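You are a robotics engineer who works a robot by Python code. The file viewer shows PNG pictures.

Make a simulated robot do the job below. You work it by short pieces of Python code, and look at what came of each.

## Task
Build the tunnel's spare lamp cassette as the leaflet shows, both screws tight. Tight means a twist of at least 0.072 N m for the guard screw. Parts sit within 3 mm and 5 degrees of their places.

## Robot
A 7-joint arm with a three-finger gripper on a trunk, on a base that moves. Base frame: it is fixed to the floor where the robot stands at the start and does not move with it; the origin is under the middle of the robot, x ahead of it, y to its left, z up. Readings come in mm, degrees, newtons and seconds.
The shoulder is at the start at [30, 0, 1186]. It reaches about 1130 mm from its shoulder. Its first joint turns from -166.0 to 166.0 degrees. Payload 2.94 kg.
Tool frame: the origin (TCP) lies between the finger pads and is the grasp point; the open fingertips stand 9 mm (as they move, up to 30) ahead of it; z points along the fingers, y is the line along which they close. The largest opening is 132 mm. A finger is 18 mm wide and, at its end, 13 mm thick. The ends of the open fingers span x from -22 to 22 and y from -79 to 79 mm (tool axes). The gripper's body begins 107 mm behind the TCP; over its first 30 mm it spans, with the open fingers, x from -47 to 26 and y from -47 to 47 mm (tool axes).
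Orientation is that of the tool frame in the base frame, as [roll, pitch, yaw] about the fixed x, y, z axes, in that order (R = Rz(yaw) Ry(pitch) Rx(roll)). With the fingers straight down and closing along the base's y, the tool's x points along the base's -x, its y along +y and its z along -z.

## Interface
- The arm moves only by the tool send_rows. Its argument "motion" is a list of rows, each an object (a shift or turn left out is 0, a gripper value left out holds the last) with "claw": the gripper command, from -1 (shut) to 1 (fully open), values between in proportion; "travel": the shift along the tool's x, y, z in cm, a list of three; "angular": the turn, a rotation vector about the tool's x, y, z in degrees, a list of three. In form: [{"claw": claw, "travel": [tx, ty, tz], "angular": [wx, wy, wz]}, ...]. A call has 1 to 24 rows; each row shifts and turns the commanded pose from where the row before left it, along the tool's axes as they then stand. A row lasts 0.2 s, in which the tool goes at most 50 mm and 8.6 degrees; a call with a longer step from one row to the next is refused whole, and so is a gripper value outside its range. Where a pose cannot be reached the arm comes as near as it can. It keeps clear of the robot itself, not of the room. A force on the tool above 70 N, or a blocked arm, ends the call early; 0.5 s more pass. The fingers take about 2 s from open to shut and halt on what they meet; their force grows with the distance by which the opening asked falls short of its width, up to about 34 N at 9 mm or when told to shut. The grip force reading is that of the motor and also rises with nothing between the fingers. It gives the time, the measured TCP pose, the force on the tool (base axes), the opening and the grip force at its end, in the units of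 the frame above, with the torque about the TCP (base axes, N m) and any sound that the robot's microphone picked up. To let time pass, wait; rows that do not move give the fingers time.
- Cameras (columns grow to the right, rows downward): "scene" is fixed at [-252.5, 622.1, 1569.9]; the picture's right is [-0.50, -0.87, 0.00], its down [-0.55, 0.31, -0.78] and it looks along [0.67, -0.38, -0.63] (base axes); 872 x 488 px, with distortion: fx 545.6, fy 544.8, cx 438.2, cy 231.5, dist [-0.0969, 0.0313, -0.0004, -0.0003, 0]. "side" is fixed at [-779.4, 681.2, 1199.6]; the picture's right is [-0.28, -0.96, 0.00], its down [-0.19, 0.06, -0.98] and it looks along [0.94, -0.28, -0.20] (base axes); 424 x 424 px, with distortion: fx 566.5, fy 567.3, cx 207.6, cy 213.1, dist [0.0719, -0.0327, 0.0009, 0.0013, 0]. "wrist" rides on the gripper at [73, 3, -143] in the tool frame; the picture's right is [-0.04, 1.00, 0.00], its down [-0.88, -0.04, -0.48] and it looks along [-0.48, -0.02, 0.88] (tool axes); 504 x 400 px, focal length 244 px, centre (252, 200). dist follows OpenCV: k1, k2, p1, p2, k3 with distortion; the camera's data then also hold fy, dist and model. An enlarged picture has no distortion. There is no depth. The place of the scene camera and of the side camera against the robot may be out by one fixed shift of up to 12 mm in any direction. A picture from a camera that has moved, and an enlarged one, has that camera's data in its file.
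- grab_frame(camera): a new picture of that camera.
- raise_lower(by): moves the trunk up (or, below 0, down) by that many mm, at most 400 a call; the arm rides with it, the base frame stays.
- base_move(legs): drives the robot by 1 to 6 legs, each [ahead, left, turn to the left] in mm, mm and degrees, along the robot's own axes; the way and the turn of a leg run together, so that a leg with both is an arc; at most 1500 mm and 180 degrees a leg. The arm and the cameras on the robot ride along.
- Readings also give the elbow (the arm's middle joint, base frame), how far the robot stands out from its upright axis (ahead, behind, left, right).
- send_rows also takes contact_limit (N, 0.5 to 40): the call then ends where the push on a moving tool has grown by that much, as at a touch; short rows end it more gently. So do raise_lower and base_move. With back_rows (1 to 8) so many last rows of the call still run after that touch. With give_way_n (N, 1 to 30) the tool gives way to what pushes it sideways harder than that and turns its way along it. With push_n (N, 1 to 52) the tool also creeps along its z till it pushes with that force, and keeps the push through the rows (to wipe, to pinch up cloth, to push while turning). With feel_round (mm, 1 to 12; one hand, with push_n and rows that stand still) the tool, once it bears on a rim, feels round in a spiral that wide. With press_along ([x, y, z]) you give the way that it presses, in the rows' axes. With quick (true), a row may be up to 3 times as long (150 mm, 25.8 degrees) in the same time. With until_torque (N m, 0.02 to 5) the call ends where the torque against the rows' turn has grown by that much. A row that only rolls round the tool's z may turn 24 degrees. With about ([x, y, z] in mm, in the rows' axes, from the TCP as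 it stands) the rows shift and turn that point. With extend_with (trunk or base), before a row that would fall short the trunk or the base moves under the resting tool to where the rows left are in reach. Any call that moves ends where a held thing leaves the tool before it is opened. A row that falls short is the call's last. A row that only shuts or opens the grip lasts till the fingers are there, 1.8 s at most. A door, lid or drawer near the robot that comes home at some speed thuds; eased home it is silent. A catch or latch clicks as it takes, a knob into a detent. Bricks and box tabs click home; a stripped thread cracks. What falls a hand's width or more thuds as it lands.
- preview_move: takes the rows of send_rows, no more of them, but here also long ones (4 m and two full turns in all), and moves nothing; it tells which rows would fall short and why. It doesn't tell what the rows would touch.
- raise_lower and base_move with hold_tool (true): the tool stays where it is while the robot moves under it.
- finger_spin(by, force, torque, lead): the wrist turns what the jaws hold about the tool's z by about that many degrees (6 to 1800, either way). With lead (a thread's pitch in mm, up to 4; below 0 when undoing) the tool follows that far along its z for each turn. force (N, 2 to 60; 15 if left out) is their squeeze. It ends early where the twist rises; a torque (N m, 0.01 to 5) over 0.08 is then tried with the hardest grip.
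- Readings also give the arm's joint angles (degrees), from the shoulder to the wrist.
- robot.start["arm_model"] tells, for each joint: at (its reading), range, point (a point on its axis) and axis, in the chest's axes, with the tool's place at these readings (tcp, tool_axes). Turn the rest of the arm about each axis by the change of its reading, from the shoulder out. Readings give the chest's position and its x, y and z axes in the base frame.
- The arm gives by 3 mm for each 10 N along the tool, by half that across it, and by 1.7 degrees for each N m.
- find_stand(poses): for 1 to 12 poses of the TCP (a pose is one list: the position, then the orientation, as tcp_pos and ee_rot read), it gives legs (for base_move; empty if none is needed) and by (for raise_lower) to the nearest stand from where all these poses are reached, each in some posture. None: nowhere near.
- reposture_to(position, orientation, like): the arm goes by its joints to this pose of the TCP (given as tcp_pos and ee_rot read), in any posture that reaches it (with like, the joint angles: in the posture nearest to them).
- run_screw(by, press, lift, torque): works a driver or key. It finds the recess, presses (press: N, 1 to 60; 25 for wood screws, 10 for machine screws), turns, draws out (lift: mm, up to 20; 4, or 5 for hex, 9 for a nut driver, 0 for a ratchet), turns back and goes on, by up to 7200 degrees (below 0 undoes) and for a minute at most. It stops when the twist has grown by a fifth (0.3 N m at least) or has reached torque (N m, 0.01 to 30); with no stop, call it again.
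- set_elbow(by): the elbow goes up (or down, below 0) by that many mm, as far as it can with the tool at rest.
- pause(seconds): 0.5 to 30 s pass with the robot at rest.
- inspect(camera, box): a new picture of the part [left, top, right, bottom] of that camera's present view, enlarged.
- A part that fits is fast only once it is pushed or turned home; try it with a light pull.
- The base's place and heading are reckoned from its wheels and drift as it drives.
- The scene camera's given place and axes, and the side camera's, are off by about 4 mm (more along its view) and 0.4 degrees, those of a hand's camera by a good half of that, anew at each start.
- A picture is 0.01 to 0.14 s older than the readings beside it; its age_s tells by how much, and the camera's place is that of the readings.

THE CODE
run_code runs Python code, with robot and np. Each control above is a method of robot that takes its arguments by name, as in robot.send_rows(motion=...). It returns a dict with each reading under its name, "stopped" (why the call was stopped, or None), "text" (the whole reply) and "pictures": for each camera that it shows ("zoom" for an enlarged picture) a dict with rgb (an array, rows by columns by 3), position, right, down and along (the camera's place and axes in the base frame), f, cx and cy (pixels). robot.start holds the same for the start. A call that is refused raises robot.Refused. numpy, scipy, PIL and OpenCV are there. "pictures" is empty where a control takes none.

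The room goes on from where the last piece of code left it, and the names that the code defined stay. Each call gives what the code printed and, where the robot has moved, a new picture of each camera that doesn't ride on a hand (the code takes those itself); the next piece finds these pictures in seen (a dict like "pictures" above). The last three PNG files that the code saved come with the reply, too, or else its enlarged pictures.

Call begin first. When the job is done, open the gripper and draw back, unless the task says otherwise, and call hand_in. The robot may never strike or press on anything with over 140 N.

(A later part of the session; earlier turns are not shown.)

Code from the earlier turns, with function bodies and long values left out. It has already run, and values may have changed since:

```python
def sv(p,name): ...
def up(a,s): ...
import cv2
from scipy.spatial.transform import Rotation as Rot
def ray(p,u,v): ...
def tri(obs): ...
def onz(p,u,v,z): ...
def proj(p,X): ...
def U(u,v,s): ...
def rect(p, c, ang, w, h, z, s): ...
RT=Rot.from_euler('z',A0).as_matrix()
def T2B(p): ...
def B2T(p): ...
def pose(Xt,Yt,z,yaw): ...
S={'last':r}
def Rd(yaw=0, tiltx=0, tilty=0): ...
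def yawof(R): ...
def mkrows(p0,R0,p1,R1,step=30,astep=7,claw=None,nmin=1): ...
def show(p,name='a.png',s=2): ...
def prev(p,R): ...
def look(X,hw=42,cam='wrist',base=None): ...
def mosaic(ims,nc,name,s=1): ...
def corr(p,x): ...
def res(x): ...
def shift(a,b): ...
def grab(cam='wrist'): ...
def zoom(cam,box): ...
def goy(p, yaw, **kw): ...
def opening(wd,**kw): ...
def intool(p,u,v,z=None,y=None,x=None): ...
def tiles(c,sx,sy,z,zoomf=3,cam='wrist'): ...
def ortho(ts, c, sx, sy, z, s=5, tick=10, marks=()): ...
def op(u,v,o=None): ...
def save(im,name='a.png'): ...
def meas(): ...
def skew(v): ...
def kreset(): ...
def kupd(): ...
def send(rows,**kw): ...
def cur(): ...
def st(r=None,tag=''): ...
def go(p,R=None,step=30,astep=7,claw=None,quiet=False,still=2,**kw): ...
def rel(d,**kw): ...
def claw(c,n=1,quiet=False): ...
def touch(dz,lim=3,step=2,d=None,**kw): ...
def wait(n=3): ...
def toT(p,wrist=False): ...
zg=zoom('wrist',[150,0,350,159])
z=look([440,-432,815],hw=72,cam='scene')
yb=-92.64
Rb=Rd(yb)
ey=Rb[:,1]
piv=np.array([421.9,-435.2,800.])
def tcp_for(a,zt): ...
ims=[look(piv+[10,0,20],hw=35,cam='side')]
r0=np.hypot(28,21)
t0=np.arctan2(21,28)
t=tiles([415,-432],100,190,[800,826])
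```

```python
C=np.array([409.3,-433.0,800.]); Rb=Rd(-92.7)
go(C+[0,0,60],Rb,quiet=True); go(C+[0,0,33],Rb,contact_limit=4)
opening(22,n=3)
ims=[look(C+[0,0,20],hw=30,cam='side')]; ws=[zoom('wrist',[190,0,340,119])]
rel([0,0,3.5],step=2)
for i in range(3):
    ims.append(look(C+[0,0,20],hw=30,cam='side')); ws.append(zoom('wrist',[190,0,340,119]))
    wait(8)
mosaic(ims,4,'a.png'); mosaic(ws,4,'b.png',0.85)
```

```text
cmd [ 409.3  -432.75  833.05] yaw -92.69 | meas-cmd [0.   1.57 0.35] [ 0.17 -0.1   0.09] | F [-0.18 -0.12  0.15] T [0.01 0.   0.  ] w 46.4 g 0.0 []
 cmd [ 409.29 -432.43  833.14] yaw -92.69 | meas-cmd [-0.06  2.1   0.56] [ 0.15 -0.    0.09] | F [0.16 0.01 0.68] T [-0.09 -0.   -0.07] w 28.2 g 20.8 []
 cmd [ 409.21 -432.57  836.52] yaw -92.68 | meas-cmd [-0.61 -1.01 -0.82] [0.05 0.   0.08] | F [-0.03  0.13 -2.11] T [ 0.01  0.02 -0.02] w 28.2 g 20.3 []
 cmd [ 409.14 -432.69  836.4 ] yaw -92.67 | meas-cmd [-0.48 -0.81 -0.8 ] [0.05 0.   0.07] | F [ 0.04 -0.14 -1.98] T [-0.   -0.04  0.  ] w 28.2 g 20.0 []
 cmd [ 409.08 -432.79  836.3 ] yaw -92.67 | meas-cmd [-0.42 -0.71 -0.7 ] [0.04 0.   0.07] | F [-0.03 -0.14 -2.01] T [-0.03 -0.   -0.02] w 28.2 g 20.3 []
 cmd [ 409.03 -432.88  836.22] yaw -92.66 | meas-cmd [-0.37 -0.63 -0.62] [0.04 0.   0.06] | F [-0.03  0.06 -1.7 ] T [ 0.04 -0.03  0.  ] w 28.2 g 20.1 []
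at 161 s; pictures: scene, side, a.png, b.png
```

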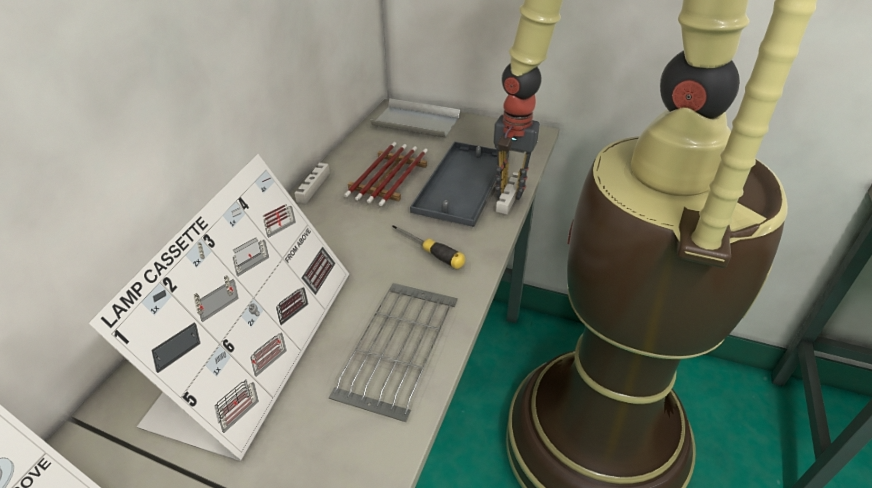

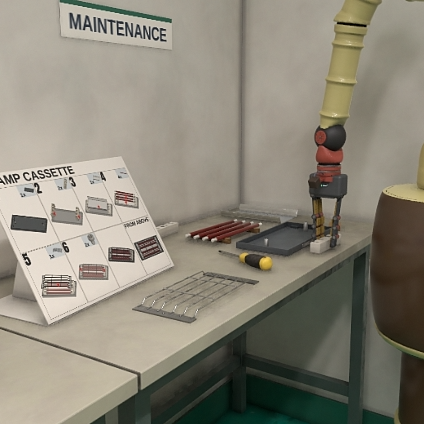

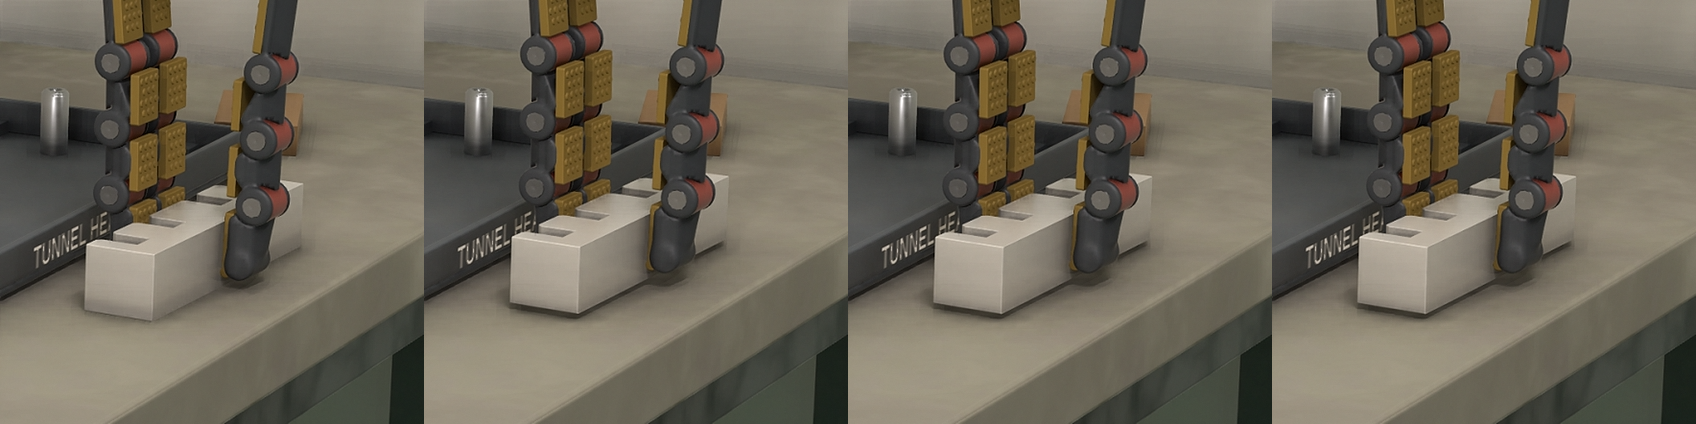

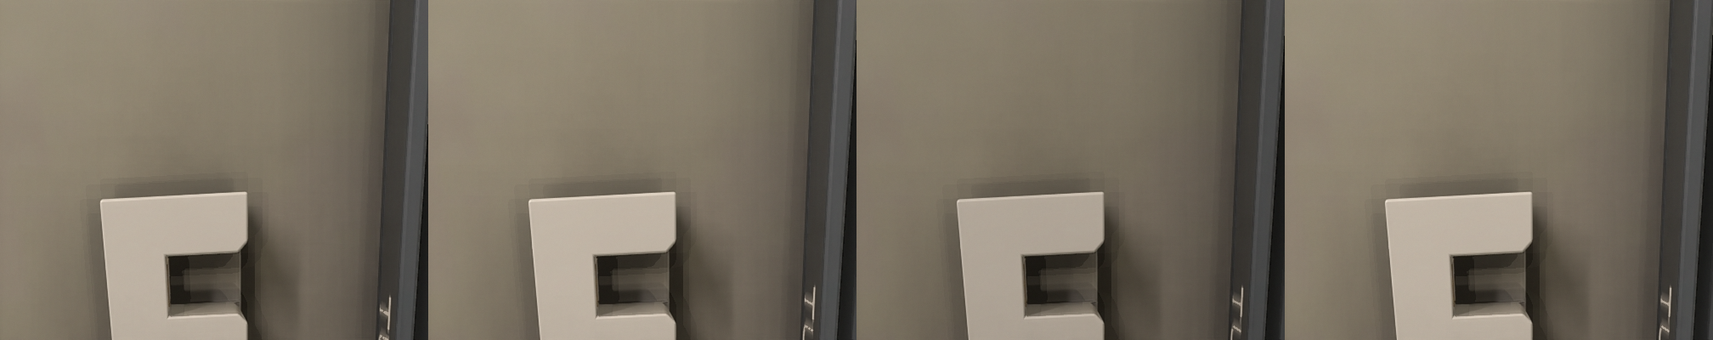

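```python
touch(6,lim=1.5,step=0.7)
opening(46,quiet=True)
rel([0,0,15],quiet=True)
def tipto(tip,R,L=29.5): return np.array(tip,float)-R[:,2]*L
Rg=Rb@Rot.from_euler('y',-20,degrees=True).as_matrix(); print(Rg)
bdir=Rb[:,0]
tip=C+[0,0,9.5]-bdir*2
go(tipto(tip+[0,0,15],Rg),Rg); go(tipto(tip,Rg),Rg,contact_limit=4)
opening(21,n=3)
rel([0,0,3.5],step=2); wait(5)
show(look(C+[0,0,20],hw=40,cam='side'),'a.png',1.5)
def Rh(a,down):
    z=np.array([np.cos(np.radians(a))*np.cos(np.radians(down)),np.sin(np.radians(a))*np.cos(np.radians(down)),-np.sin(np.radians(down))])
    y=np.array([np.sin(np.radians(a)),-np.cos(np.radians(a)),0]); return np.array([np.cross(y,z),y,z]).T
SP=np.array([720,-185,870.])
for a in (-45,45,-60,30): print(a); prev(tipto(SP,Rh(a,20)),Rh(a,20))
```

```text
cmd [ 409.03 -432.88  834.4 ] yaw -92.66 | meas-cmd [-0.24  0.31  0.  ] [ 0.14 -0.    0.06] | F [-1.11 -1.94  0.9 ] T [-0.14  0.   -0.01] w 28.2 g 20.1 ["stopped in row 8: the force on the tool changed by as much as was asked; the commanded pose now lies on the row's line, as far along as the tool got"]
[[ 0.04  1.   -0.02]
 [ 0.94 -0.05 -0.34]
 [-0.34  0.   -0.94]]
 cmd [ 409.9  -424.89  852.21] yaw -92.73 | meas-cmd [ 1.4   0.14 -0.01] [-0.18  0.01 -0.27] | F [ 0.21 -0.51 -0.09] T [0.01 0.02 0.01] w 45.8 g 0.0 []
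 cmd [ 409.75 -424.76  836.86] yaw -92.72 | meas-cmd [ 0.46  1.05 -1.16] [-0.18  0.01 -0.28] | F [-0.07  0.04 -0.17] T [-0.01  0.03 -0.04] w 45.8 g 0.1 []
 cmd [ 409.69 -424.63  836.9 ] yaw -92.74 | meas-cmd [-0.47  0.97  0.2 ] [-0.26  0.1  -0.19] | F [-0.15  0.28  0.45] T [-0.18  0.02  0.03] w 28.1 g 23.2 []
 cmd [ 409.78 -424.55  840.37] yaw -92.75 | meas-cmd [ 0.68  0.51 -0.17] [-0.06 -0.   -0.15] | F [ 0.19 -0.16 -1.56] T [ 0.05 -0.04  0.  ] w 28.1 g 23.1 []
 cmd [ 409.88 -424.49  840.34] yaw -92.77 | meas-cmd [ 0.72  0.46 -0.14] [-0.05 -0.   -0.13] | F [-0.03  0.23 -1.81] T [0.01 0.03 0.02] w 28.1 g 23.5 []
-45
would fall short: row 1 (row 1: joint 3, 7 at its end (1 is at the shoulder); short by 293.0 mm and 110.0 degrees; another posture of the arm reaches the last pose; with extend_with the robot looks for a place from which the rows are in reach)
45
every row is in reach
-60
would fall short: row 1 (row 1: joint 3, 7 at its end (1 is at the shoulder); short by 313.0 mm and 124.0 degrees; another posture of the arm reaches the last pose; with extend_with the robot looks for a place from which the rows are in reach)
30
every row is in reach
at 171 s; pictures: scene, side, a.png
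```

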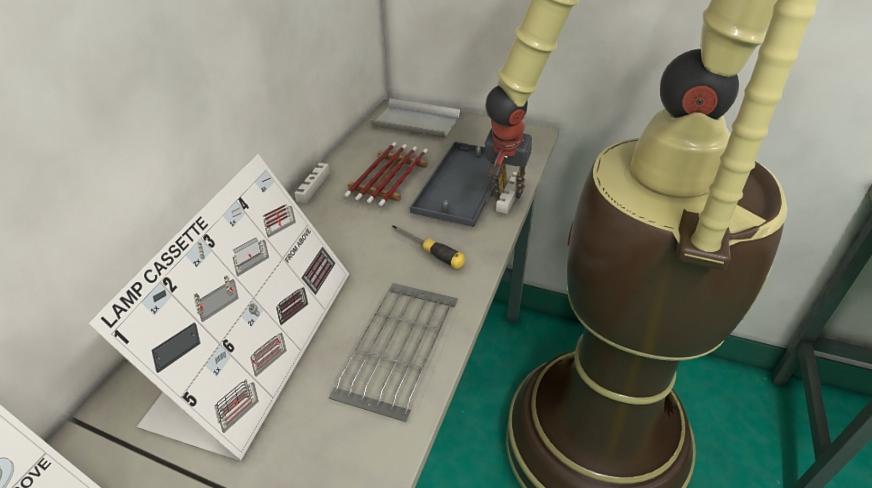

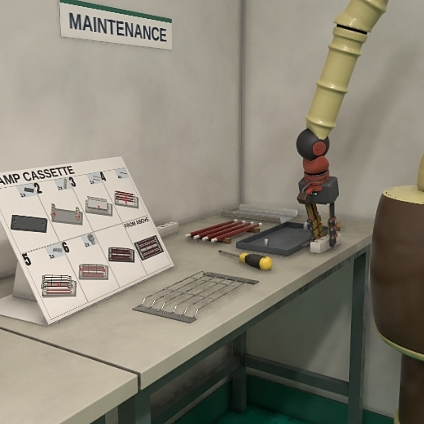

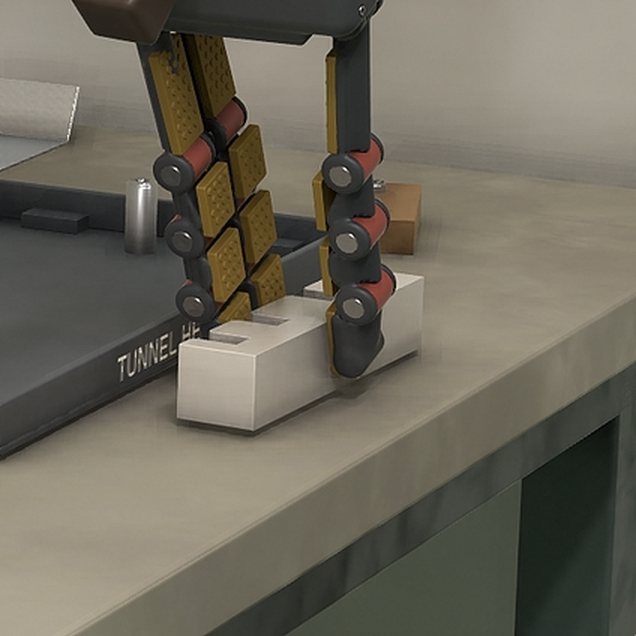

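```python
def prevs(wps):
    p0,R0=cur();rows=[]
    for p,R in wps:
        rv=Rot.from_matrix(R0.T@R).as_rotvec(degrees=True)
        rows.append({'travel':[float(x) for x in R0.T@(np.array(p)-p0)/10],'angular':[float(x) for x in rv]});p0,R0=np.array(p,float),R
    print(robot.preview_move(motion=rows)['text'])
def Ry(a): return Rot.from_euler('y',a,degrees=True).as_matrix()
def Rx(a): return Rot.from_euler('x',a,degrees=True).as_matrix()
def Rz(a): return Rot.from_euler('z',a,degrees=True).as_matrix()
print(np.round(Rd(135)@Ry(70)-Rh(-45,20),3))
p0=cur()[0]
for a in (-45,-55):
  wps=[(p0+[0,0,70],Rg),([560,-300,930],Rd(0)@Ry(-20)),([620,-230,930],Rd(90)@Ry(-20)),([640,-200,950],Rd(180+a)@Ry(-20)),([660,-170,950],Rd(180+a)@Ry(25)),(tipto(SP+[0,0,30],Rh(a,20)),Rh(a,20)),(tipto(SP,Rh(a,20)),Rh(a,20)),(tipto(SP,Rh(a,20),90),Rh(a,20))]
  prevs(wps)
```

```text
[[ 0. -0. -0.]
 [-0.  0. -0.]
 [-0.  0. -0.]]
every row is in reach
every row is in reach
at 171 s; pictures: scene, side
```

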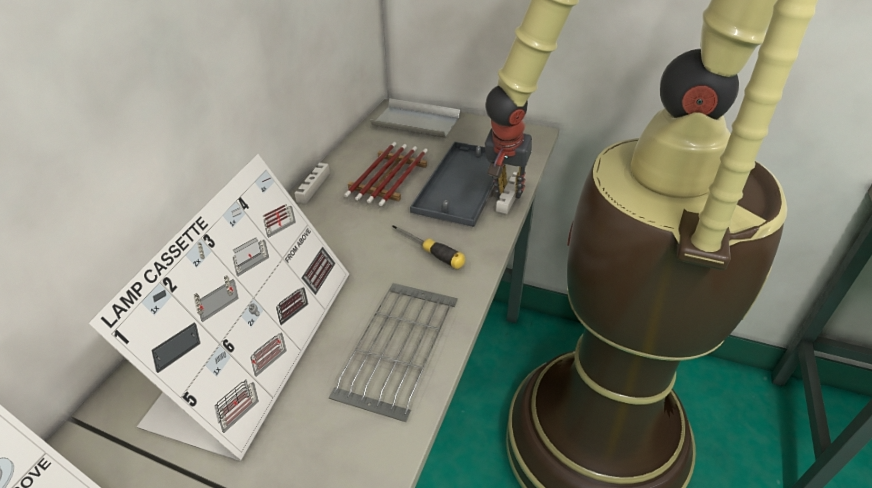

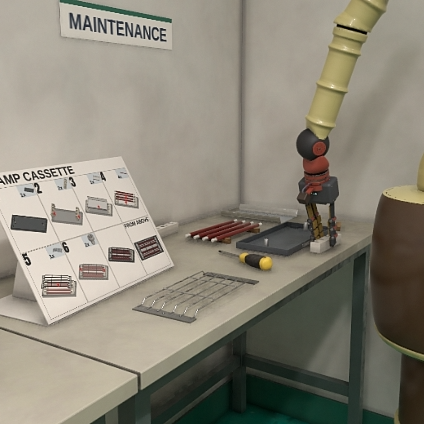

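```python
FO=np.array([-13,7,7.])
s_,d_=grab('scene'),grab('side')
for a,b in [((259,155),(121,156)),((350,277),(174,265)),((241,460),(49,324))]:
    X,e=tri([(s_,*a),(d_,*b)]);print(X+FO,e)
def path(wps,step=15,astep=4,**kw):
    for p,R in wps:
        r=go(p,R,step=step,astep=astep,still=0,quiet=True,**kw)
        if r['stopped'] or 'short' in r['text']: return False
    send([{},{}]); st(); return True
a=-45
ok=path([(cur()[0]+[0,0,50],Rg),([480,-260,895],Rd(-45)@Ry(-20)),([560,-210,900],Rd(30)@Ry(-20)),([620,-190,900],Rd(100)@Ry(-20)),([660,-190,900],Rd(135)@Ry(-20)),([680,-180,935],Rd(135)@Ry(25)),(tipto(SP+[0,0,25],Rh(a,20)),Rh(a,20))])
print(ok,S['last']['joint angles'])
mosaic([look(SP,hw=50,cam='side'),look(SP,hw=72,cam='scene')],2,'a.png')
```

```text
[ 793.46  -33.38 1067.95] [2.34, 2.34]
[638.92 -40.32 808.64] [0.68, 0.68]
[613.45 371.62 803.45] [1.01, 1.01]
 cmd [ 659.78 -186.81  906.5 ] yaw 134.92 | meas-cmd [0. 0. 0.] [0. 0. 0.] | F [-0.18  0.41 -3.9 ] T [-0.03 -0.03  0.  ] w 28.1 g 23.0 ['out of reach, approached as far as the arm can: row 3 (row 3: joint 3, 5 at its end (1 is at the shoulder); short by 5.0 mm and 5.0 degrees)']
False [-9.6, 44.1, 1.0, 97.6, -164.1, -45.2, 42.2]
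at 189 s; pictures: scene, side, a.png
```

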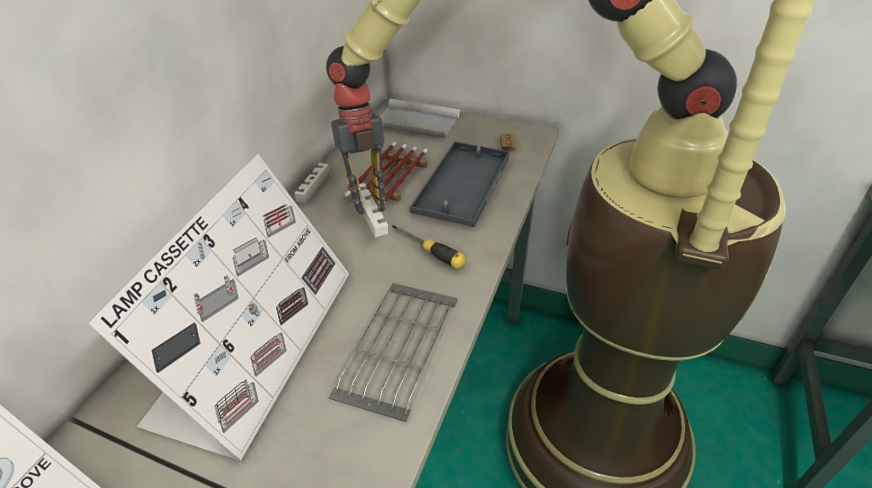

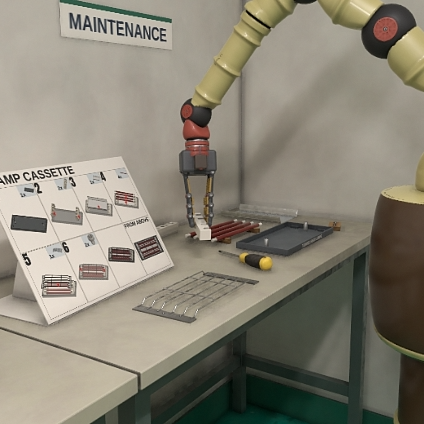

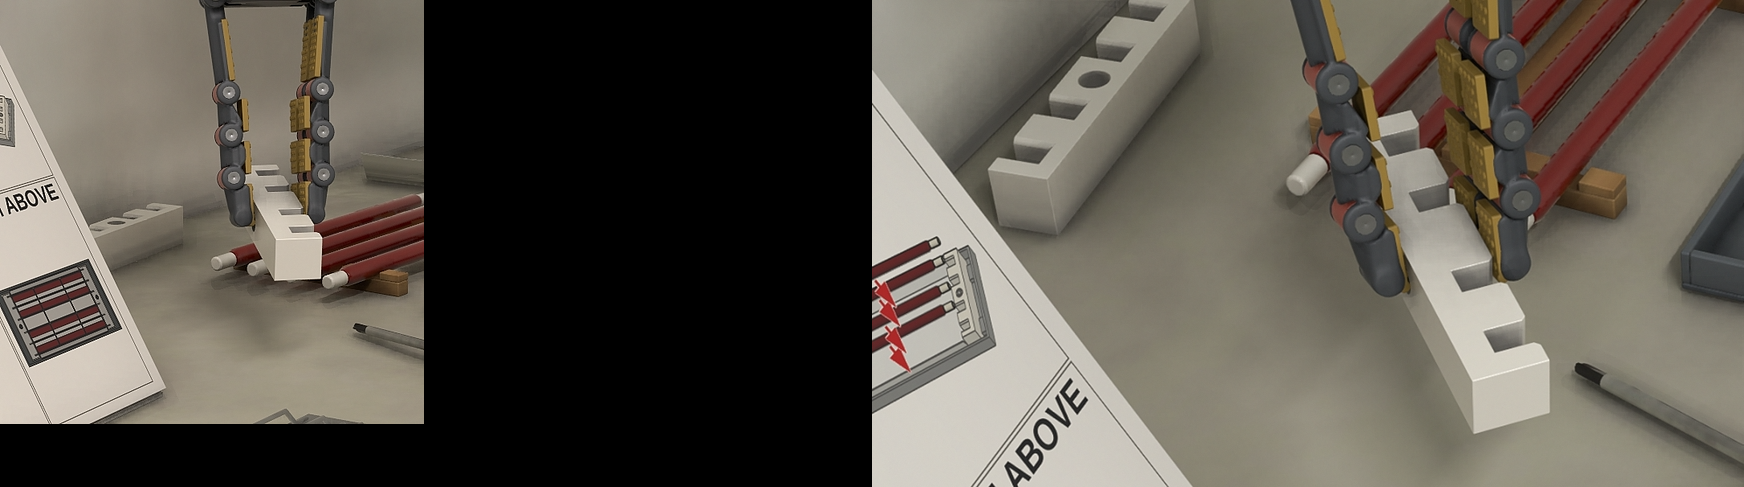

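```python
AM=robot.start['arm_model']
def fk(q,rd=None):
    rd=rd or S['last']
    R=np.eye(3);t=np.zeros(3);pts=[];axs=[]
    for i in range(7):
        a=np.array(AM['axis'][i]);a=a/np.linalg.norm(a);p=np.array(AM['point'][i])
        pts.append(R@p+t);axs.append(R@a)
        Ri=Rot.from_rotvec(a*(q[i]-AM['at'][i]),degrees=True).as_matrix()
        t=t+R@(p-Ri@p);R=R@Ri
    Cx=RT.T@np.array(rd['chest axes']).T;cp=B2T(rd['chest position'])
    return Cx@(R@np.array(AM['tcp'])+t)+cp,Cx@R@np.array(AM['tool_axes']).T,np.array([Cx@p+cp for p in pts]),np.array([Cx@a for a in axs])
q=np.array(S['last']['joint angles']);p,R,pts,axs=fk(q);print(p,meas()[0]);print(R-meas()[1]);print(pts,axs[4])
q2=q.copy();q2[5]=-3;print(fk(q2)[0],fk(q2)[1])
```

```text
[ 657.36 -186.89  908.47] [ 659.78 -186.81  906.5 ]
[[ 0.  0.  0.]
 [ 0. -0.  0.]
 [ 0. -0. -0.]]
[[  78.57 -334.42 1007.54]
 [  79.04 -334.08 1185.55]
 [ 232.95 -308.56 1345.6 ]
 [ 418.52 -277.89 1473.5 ]
 [ 529.94 -259.81 1393.25]
 [ 697.19 -232.81 1169.49]
 [ 686.79 -220.76 1101.32]] [ 0.6  0.1 -0.8]
[ 845.37 -204.91  947.92] [[ 0.58 -0.6   0.55]
 [-0.77 -0.64  0.1 ]
 [ 0.29 -0.48 -0.83]]
at 189 s; pictures: none, as the robot has not moved
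```

```python
def alignz(R,z):
    z=np.array(z,float);z/=np.linalg.norm(z);v=np.cross(R[:,2],z);s=np.linalg.norm(v)
    if s<1e-9: return R
    return Rot.from_rotvec(v/s*np.arctan2(s,R[:,2]@z)).as_matrix()@R
def J(): return np.array(S['last']['joint angles'])
p,R=cur()
Rn=alignz(R,[0.15,0.27,-0.95]); prev([680,-190,945],Rn)
go([680,-190,945],Rn,step=10,astep=3); print(J(),fk(J())[3][4])
```

```text
every row is in reach
 cmd [ 680.24 -190.64  944.66] yaw 132.16 | meas-cmd [ 0.3  -0.53 -0.36] [ 0.06 -0.15  0.02] | F [ 0.29 -0.19 -1.68] T [-0.01  0.02 -0.03] w 28.1 g 23.1 []
[  -7.6   33.7    4.4  107.5 -146.3  -26.9   25. ] [ 0.56  0.07 -0.83]
at 191 s; pictures: scene, side
```

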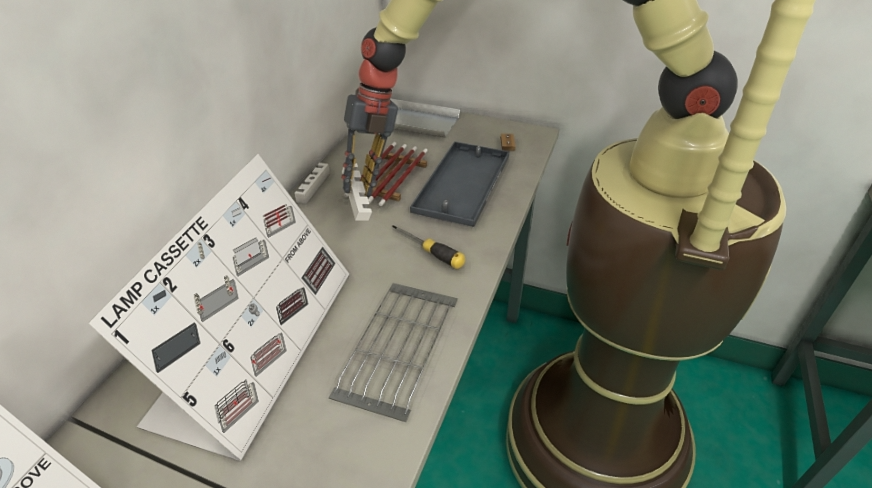

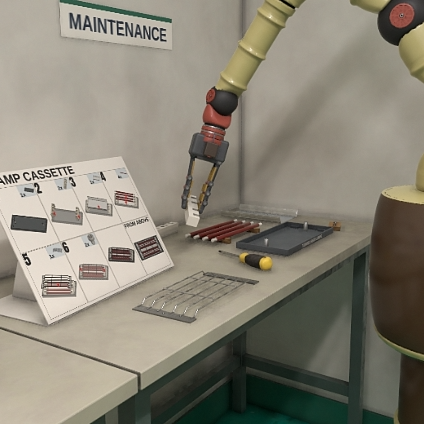

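```python
def repost(p,R,like):
    r=robot.reposture_to(position=[float(x) for x in T2B(p)],orientation=[float(x) for x in Rot.from_matrix(RT@R).as_euler('xyz',degrees=True)],like=[float(x) for x in like])
    S['last']=r;kreset();st();print(J());return r
Rn=alignz(cur()[1],[0.38,0.17,-0.91])
go([700,-200,945],Rn,step=10,astep=3); print(J(),fk(J())[3][4])
```

```text
cmd [ 700.48 -199.81  944.9 ] yaw 132.15 | meas-cmd [ 0.86  0.45 -0.1 ] [ 0.09  0.12 -0.21] | F [ 0.43 -0.19 -1.7 ] T [ 0.03  0.02 -0.05] w 28.1 g 23.4 []
[ -10.1   29.3    9.5  111.1 -134.8   -8.5   15.8] [ 0.49  0.08 -0.87]
at 192 s; pictures: scene, side
```

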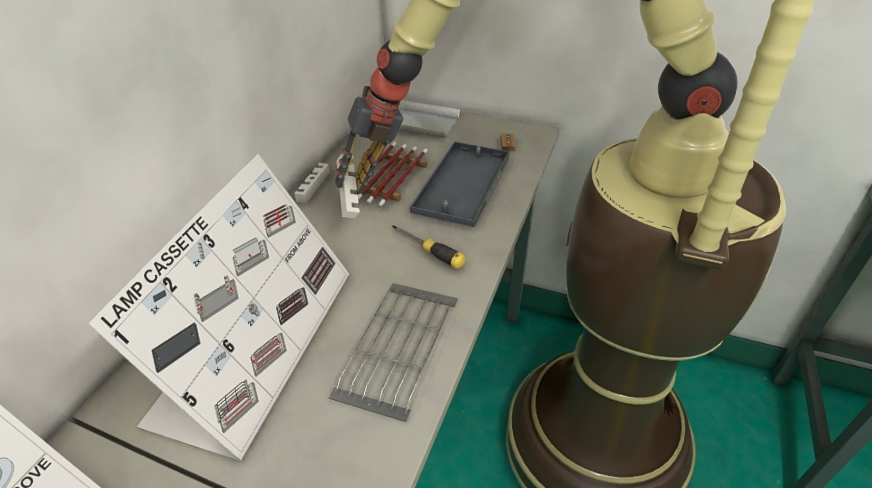

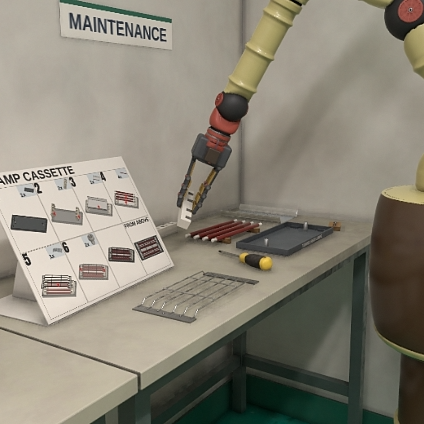

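```python
q=J();qt=q.copy();qt[4]=-50;qt[5]=14;qt[6]=q[4]+q[6]+50
pt,Rt,_,_=fk(qt);print(pt,Rt[:,2],yawof(Rt))
print(np.array([fk(q+(qt-q)*s)[0] for s in np.linspace(0,1,6)]))
repost(pt,Rt,qt)
prevs([([690,-190,945],Rd(135)@Ry(40)),(tipto(SP+[0,0,25],Rh(a,20)),Rh(a,20)),(tipto(SP,Rh(a,20)),Rh(a,20)),(tipto(SP,Rh(a,20),90),Rh(a,20))])
```

```text
[ 696.73 -277.61  944.94] [ 0.38 -0.12 -0.92] 128.28307267530957
[[ 697.69 -198.44  947.35]
 [ 717.17 -206.82  954.96]
 [ 728.53 -223.98  959.01]
 [ 729.11 -245.13  958.46]
 [ 718.11 -264.79  953.38]
 [ 696.73 -277.61  944.94]]
Traceback (most recent call last):
  File "code30", line 5, in <module>
    repost(pt,Rt,qt)
    ~~~~~~^^^^^^^^^^
  File "code29", line 3, in repost
    r=robot.reposture_to(position=[float(x) for x in T2B(p)],orientation=[float(x) for x in Rot.from_matrix(RT@R).as_euler('xyz',degrees=True)],like=[float(x) for x in like])
Refused: it found no way there; nothing moved
at 192 s; pictures: scene, side
```

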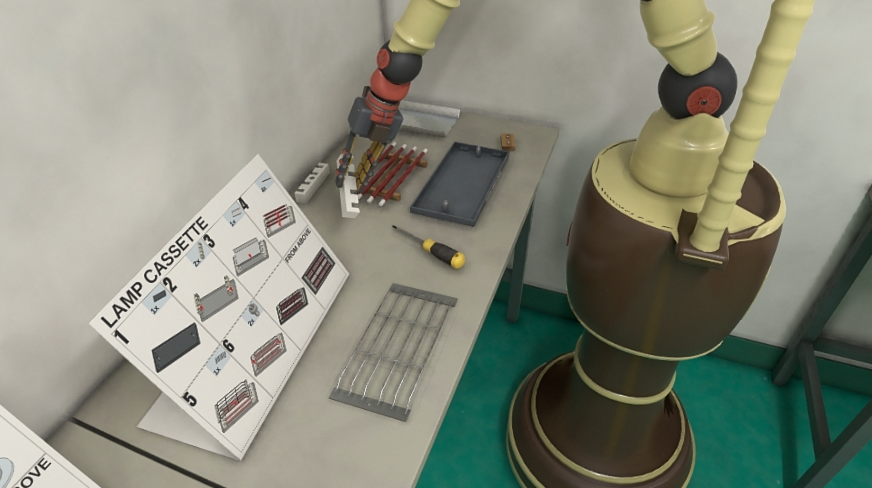

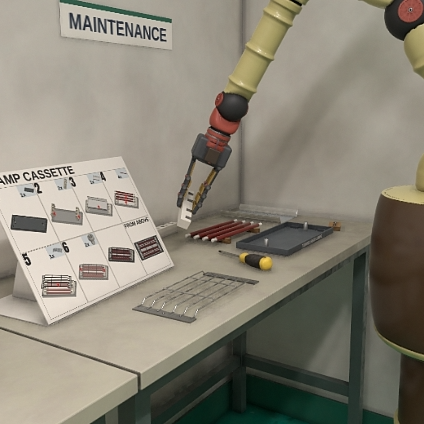

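```python
q=J();pf,Rf,_,_=fk(q);pc,Rc=cur()
wps=[]
for j6 in (-3,3,9,15):
    qq=q.copy();qq[5]=j6;p_,R_,_,_=fk(qq);wps.append((p_-pf+pc,R_@Rf.T@Rc))
print([w_[0] for w_ in wps]); prevs(wps)
path(wps,step=15,astep=3); print(J())
```

```text
[array([ 720.23, -214.81,  951.69]), array([ 740.5 , -231.49,  961.59]), array([ 759.21, -248.33,  973.97]), array([ 776.16, -265.14,  988.7 ])]
every row is in reach
 cmd [ 776.07 -265.84  988.19] yaw 134.32 | meas-cmd [ 0.12 -1.28 -0.59] [-0.04 -0.08 -0.06] | F [ 0.11 -0.   -1.75] T [0.04 0.05 0.01] w 28.1 g 23.0 []
[ -10.1   27.8   12.2  109.6 -134.1   15.    15. ]
at 198 s; pictures: scene, side
```

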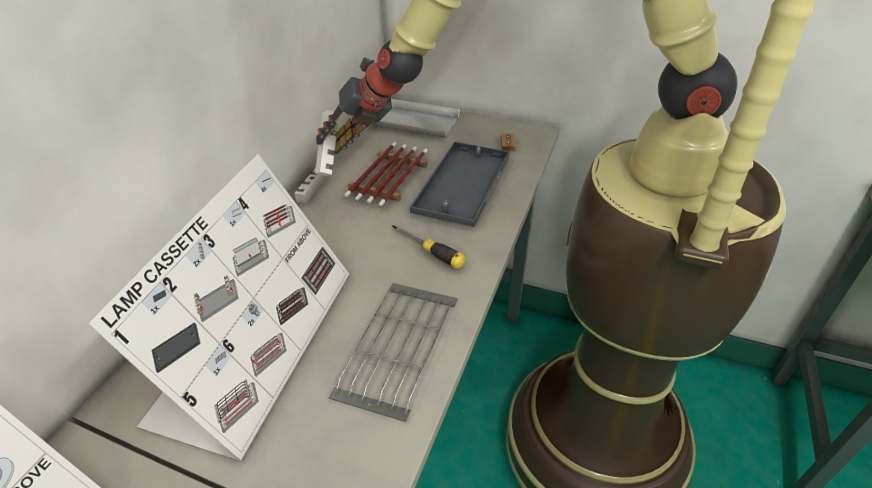

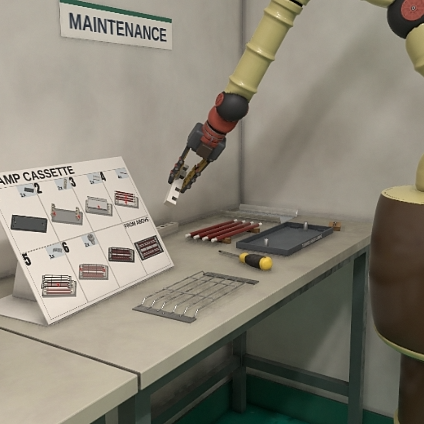

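```python
SP=np.array([700,-200,870.]);R1=Rh(-45,20)
wps=[([700,-210,960],Rd(135)@Ry(50)),(tipto(SP+[0,0,25],R1),R1)]
prevs(wps+[(tipto(SP,R1),R1),(tipto(SP,R1,90),R1)])
path(wps); print(J())
za=look(SP+[0,0,10],hw=40,cam='side');zb=look(SP+[0,0,10],hw=72,cam='scene')
def vlines(z,X,offs):
    im=z['rgb'].copy()
    for o in offs:
        a=proj(z,X+np.array(o)+[0,0,-90]);b=proj(z,X+np.array(o)+[0,0,90]);cv2.line(im,tuple(a.astype(int)),tuple(b.astype(int)),(0,255,0),1)
    return im
mosaic([vlines(za,SP-FO,[(30,10,0),(-30,-10,0)]),vlines(zb,SP-FO,[(30,10,0),(-30,-10,0)])],2,'a.png')
show(grab(),'b.png')
```

```text
every row is in reach
 cmd [ 680.88 -180.27  905.11] yaw 135.03 | meas-cmd [0.53 0.12 0.09] [ 0.06 -0.05  0.04] | F [-0.13  0.34 -1.92] T [0.02 0.04 0.01] w 28.1 g 22.9 []
[-38.4  52.6   8.7 104.6 -91.8  69.  -14.4]
at 202 s; pictures: scene, side, a.png, b.png
```

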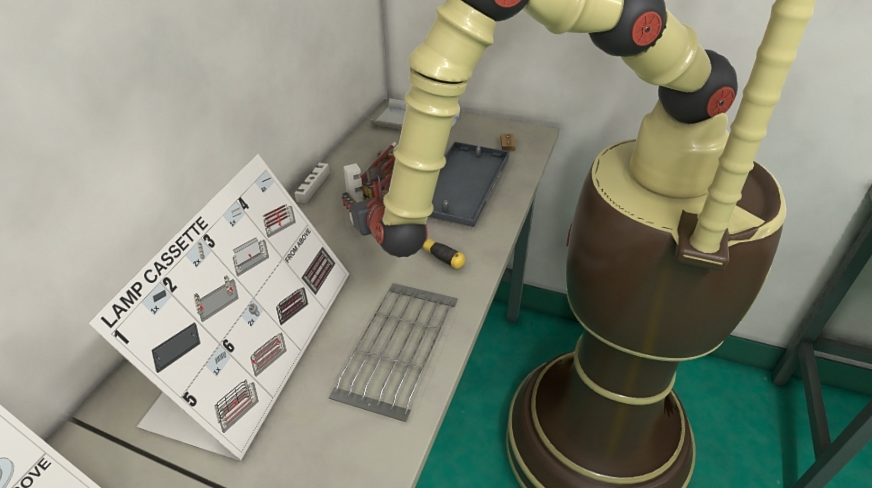

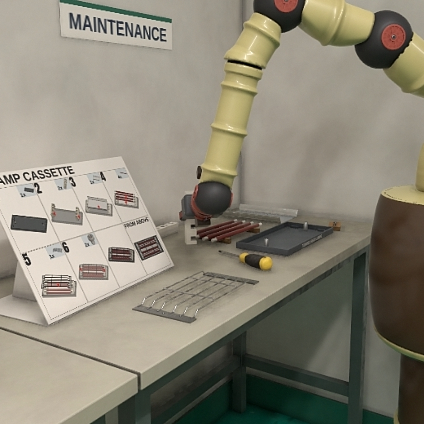

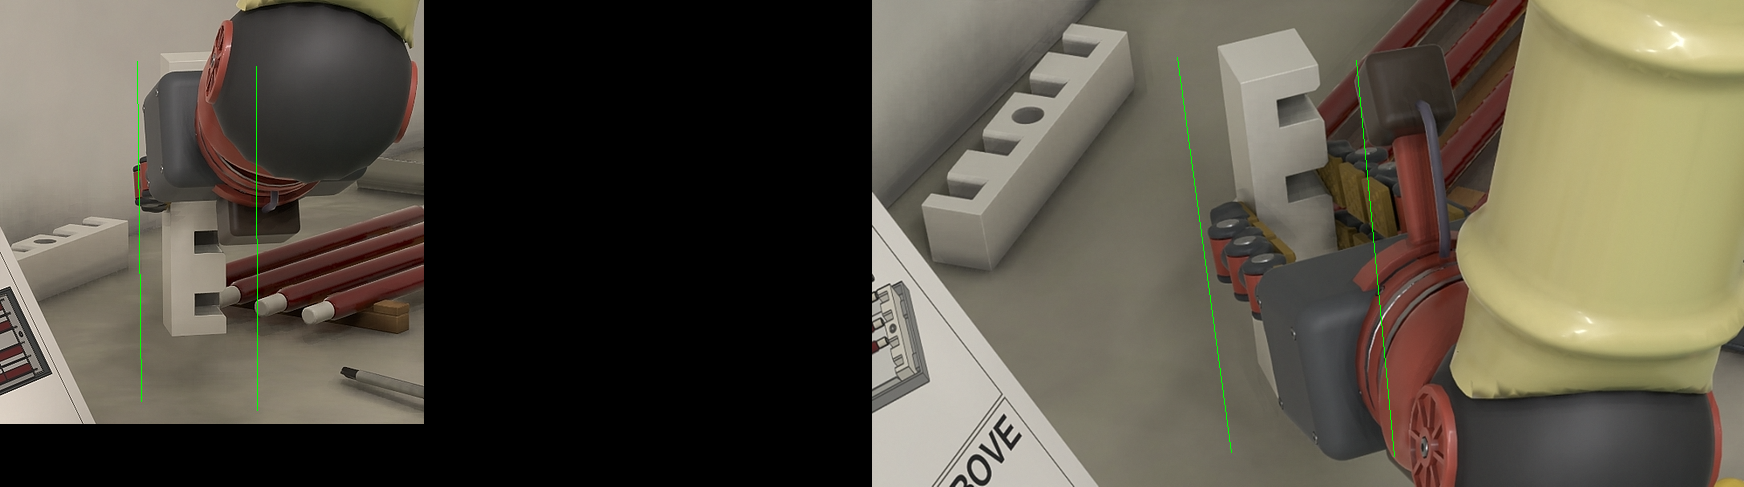

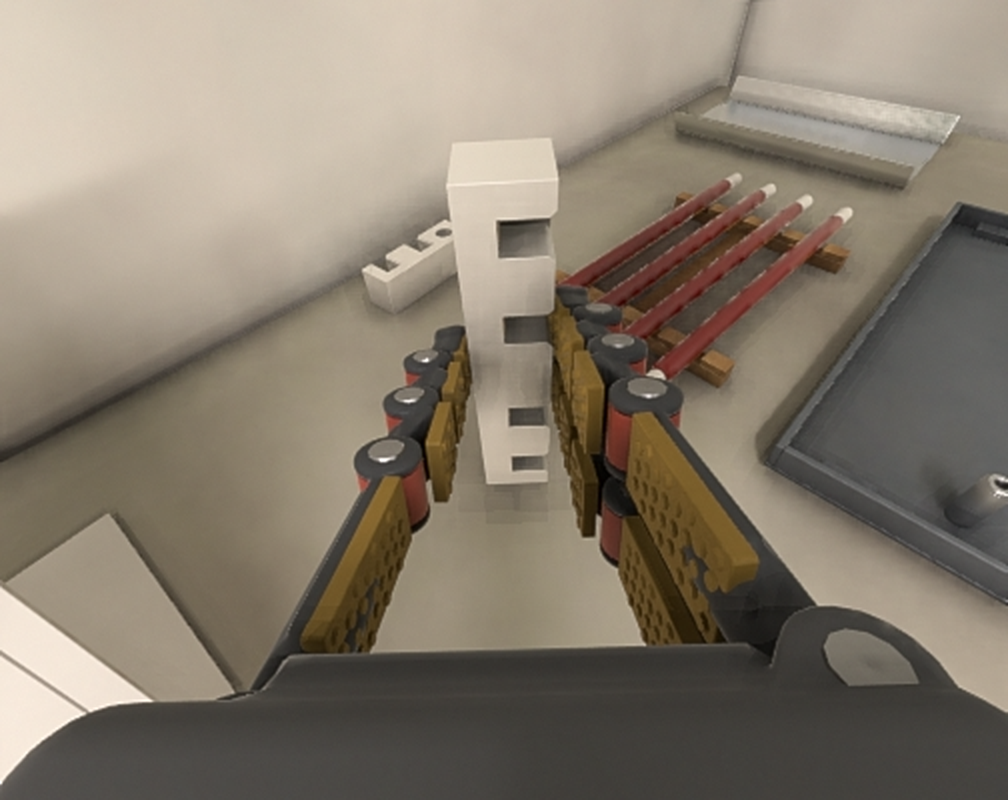

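```python
rel([0,0,-16],step=8)
touch(16,lim=2.5,step=0.7); wait(3)
w0=grab()
send([{'claw':26/66-1},{},{'claw':30/66-1},{},{},{'claw':35/66-1},{},{},{'claw':60/66-1},{},{}]); st()
w1=grab()
mosaic([w0,w1],2,'a.png',1.5)
```

```text
cmd [ 680.72 -180.65  889.34] yaw 135.04 | meas-cmd [-0.62 -1.54  0.96] [ 0.07 -0.06  0.03] | F [-0.15 -0.13 -2.55] T [ 0.04  0.02 -0.01] w 28.1 g 23.4 []
 cmd [ 680.72 -180.65  880.1 ] yaw 135.04 | meas-cmd [-1.03  0.76  0.  ] [ 0.07 -0.06  0.13] | F [-1.3   0.31 -0.8 ] T [0.   0.05 0.04] w 28.1 g 23.4 ["stopped in row 15: the force on the tool changed by as much as was asked; the commanded pose now lies on the row's line, as far along as the tool got"]
 cmd [ 680.54 -180.51  880.1 ] yaw 135.06 | meas-cmd [-0.85  0.63 -0.  ] [ 0.06 -0.06  0.11] | F [-0.18  0.08 -0.73] T [ 0.02  0.07 -0.01] w 28.1 g 23.8 []
 cmd [ 680.55 -180.52  880.22] yaw 135.04 | meas-cmd [-0.01 -0.07  0.18] [-0.06 -0.07 -0.16] | F [-0.14 -0.06 -0.12] T [-0.01 -0.    0.03] w 60.3 g 0.1 []
at 210 s; pictures: scene, side, a.png
```

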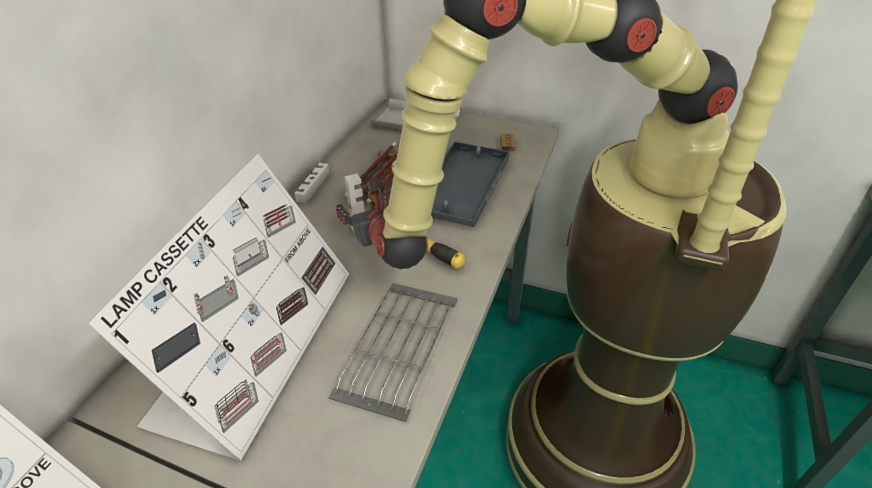

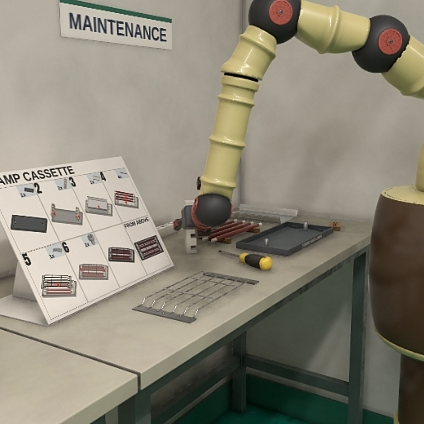

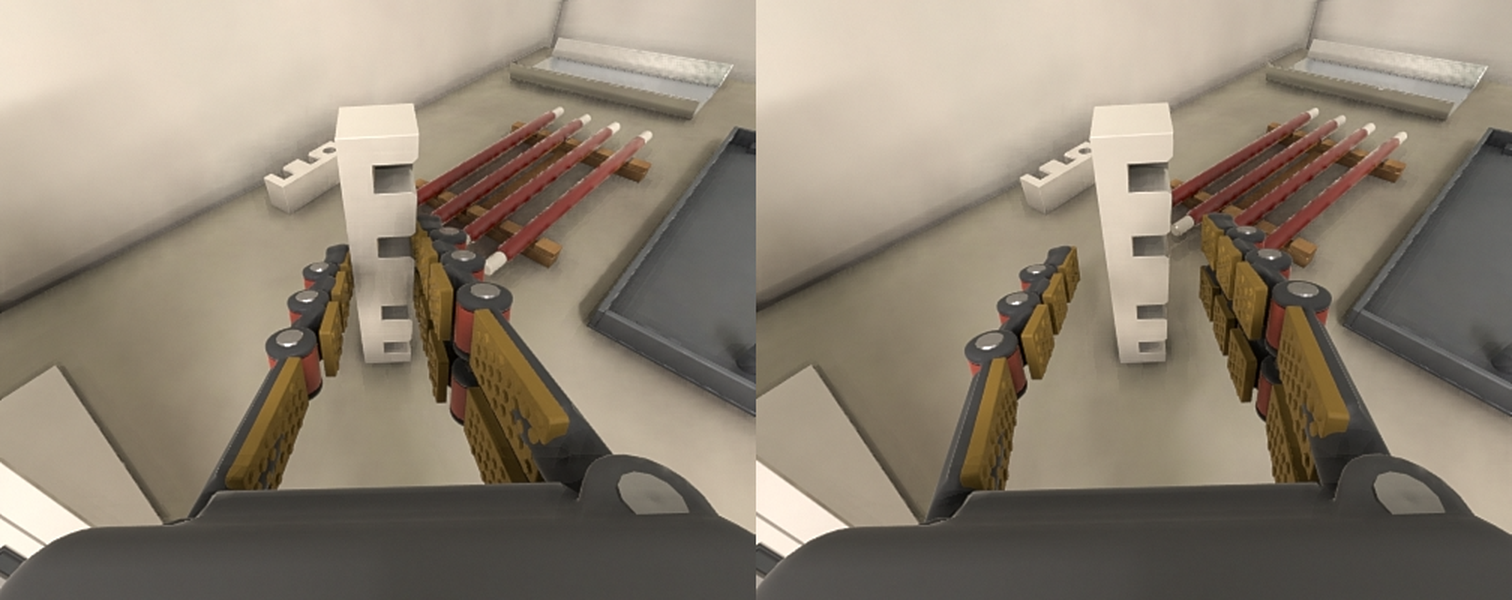

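```python
print([onz(w1,*U(u-756,v,1.5),940) for u,v in [(1092,139),(1173,134),(1168,102),(1095,106)]])
p,R=cur();BC=np.array([697.7,-197.6,870])
R2=Rh(45,20)
wps=[(p-R[:,2]*70,R),([590,-170,1000],Rd(135)@Ry(35)),([590,-270,1000],Rd(135)),([590,-270,1000],Rd(45)),([590,-270,1000],Rd(-45)),([590,-270,1000],Rd(-135)),([600,-290,980],Rd(-135)@Ry(40)),(tipto(BC,R2,100),R2)]
prevs(wps[:5]); 
path(wps[:6],step=30,astep=7); print(J())
prevs(wps[6:]+[(tipto(BC,R2,25),R2)])
```

```text
[array([ 698.92, -179.92,  940.  ]), array([ 679.93, -199.39,  940.  ]), array([ 699.2 , -219.17,  940.  ]), array([ 719.36, -199.42,  940.  ])]
every row is in reach
 cmd [ 589.36 -270.12 1000.71] yaw -135.00 | meas-cmd [-0.87 -0.72  0.99] [0.1 0.  0. ] | F [-0.04  0.1  -0.11] T [ 0.   -0.01  0.  ] w 60.3 g 0.1 []
[ -7.5  23.1   3.7 115.2   0.4  37.7 141.9]
every row is in reach
at 224 s; pictures: scene, side
```

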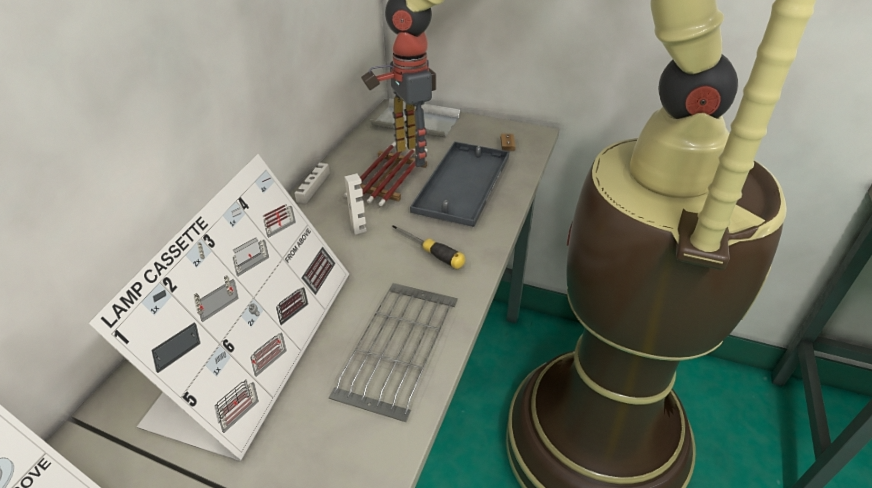

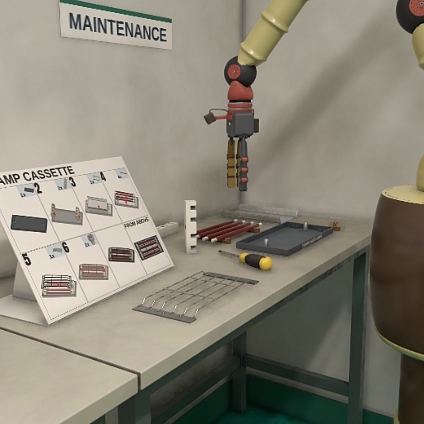

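```python
path(wps[6:],step=25,astep=6); print(J())
w=grab(); show(w,'a.png',2)
```

```text
cmd [ 631.15 -264.21  904.03] yaw -134.97 | meas-cmd [-0.3  -0.01 -0.33] [-0.13  0.07  0.18] | F [-0.2   0.26 -0.43] T [ 0.    0.   -0.02] w 60.3 g 0.2 []
[ 15.4  18.5  59.4  95.4 116.8  66.8   6.1]
at 229 s; pictures: scene, side, a.png
```

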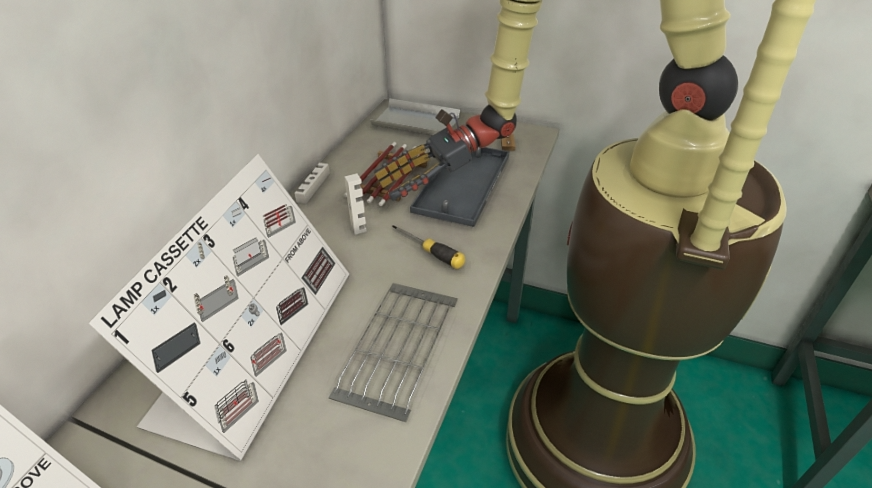

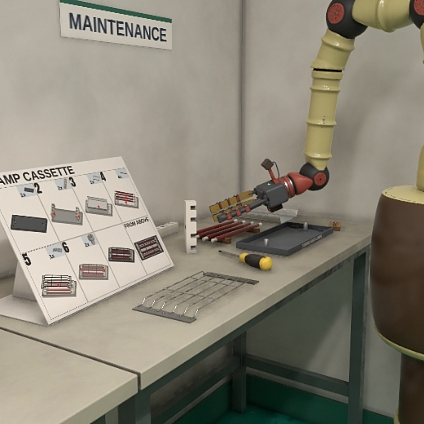

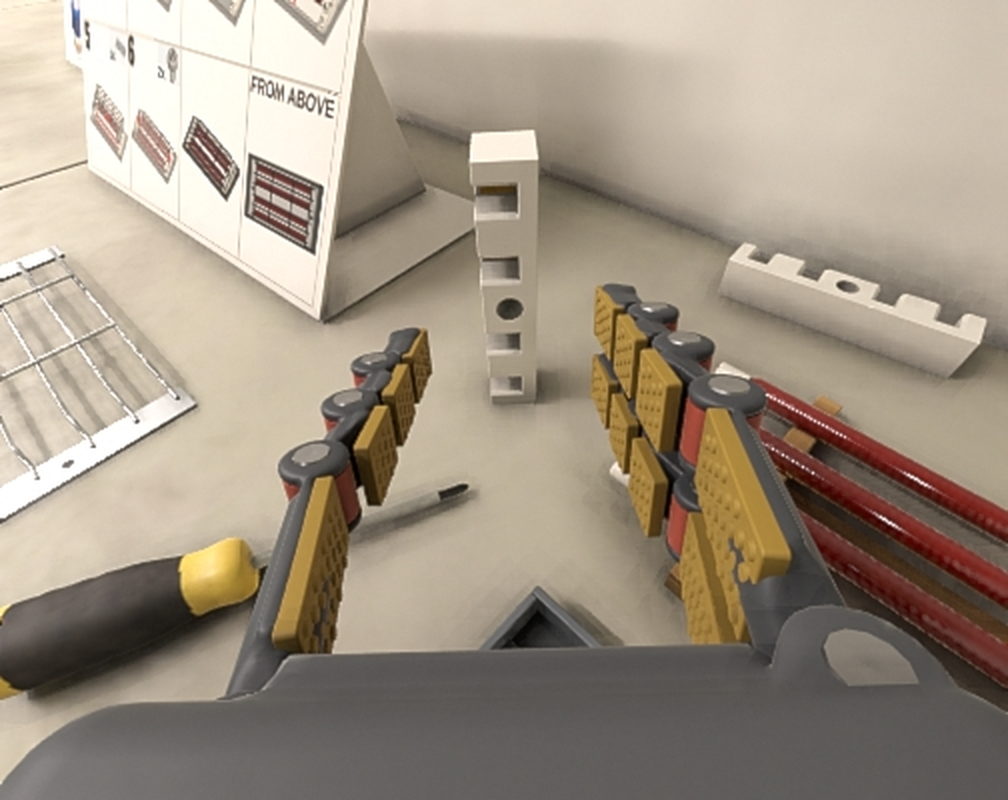

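```python
cs=[onz(w,*U(u,v,2),940) for u,v in [(469,166),(539,163),(535,130),(472,133)]];print(cs,np.mean(cs,0))
cs2=[onz(w,*U(u,v,2),800) for u,v in [(492,404),(535,402)]];print(cs2)
h=np.array([.7071,.7071,0]); BC=np.array([698.5,-198.5,870])
go(tipto(BC+h*4.0,R2),R2,step=12,contact_limit=4)
z=zoom('wrist',[170,50,340,185]);show(z,'a.png',2)
```

```text
[array([ 678.35, -197.78,  940.  ]), array([ 696.71, -216.9 ,  940.  ]), array([ 719.79, -194.01,  940.  ]), array([ 701.26, -174.9 ,  940.  ])] [ 699.03 -195.9   940.  ]
[array([ 679.45, -195.99,  800.  ]), array([ 697.82, -213.93,  800.  ])]
 cmd [ 681.78 -215.13  880.27] yaw -134.96 | meas-cmd [0.25 0.39 0.63] [-0.2   0.08  0.18] | F [0.55 0.15 0.06] T [ 0.02 -0.01  0.04] w 60.3 g 0.0 []
at 232 s; pictures: scene, side, a.png
```

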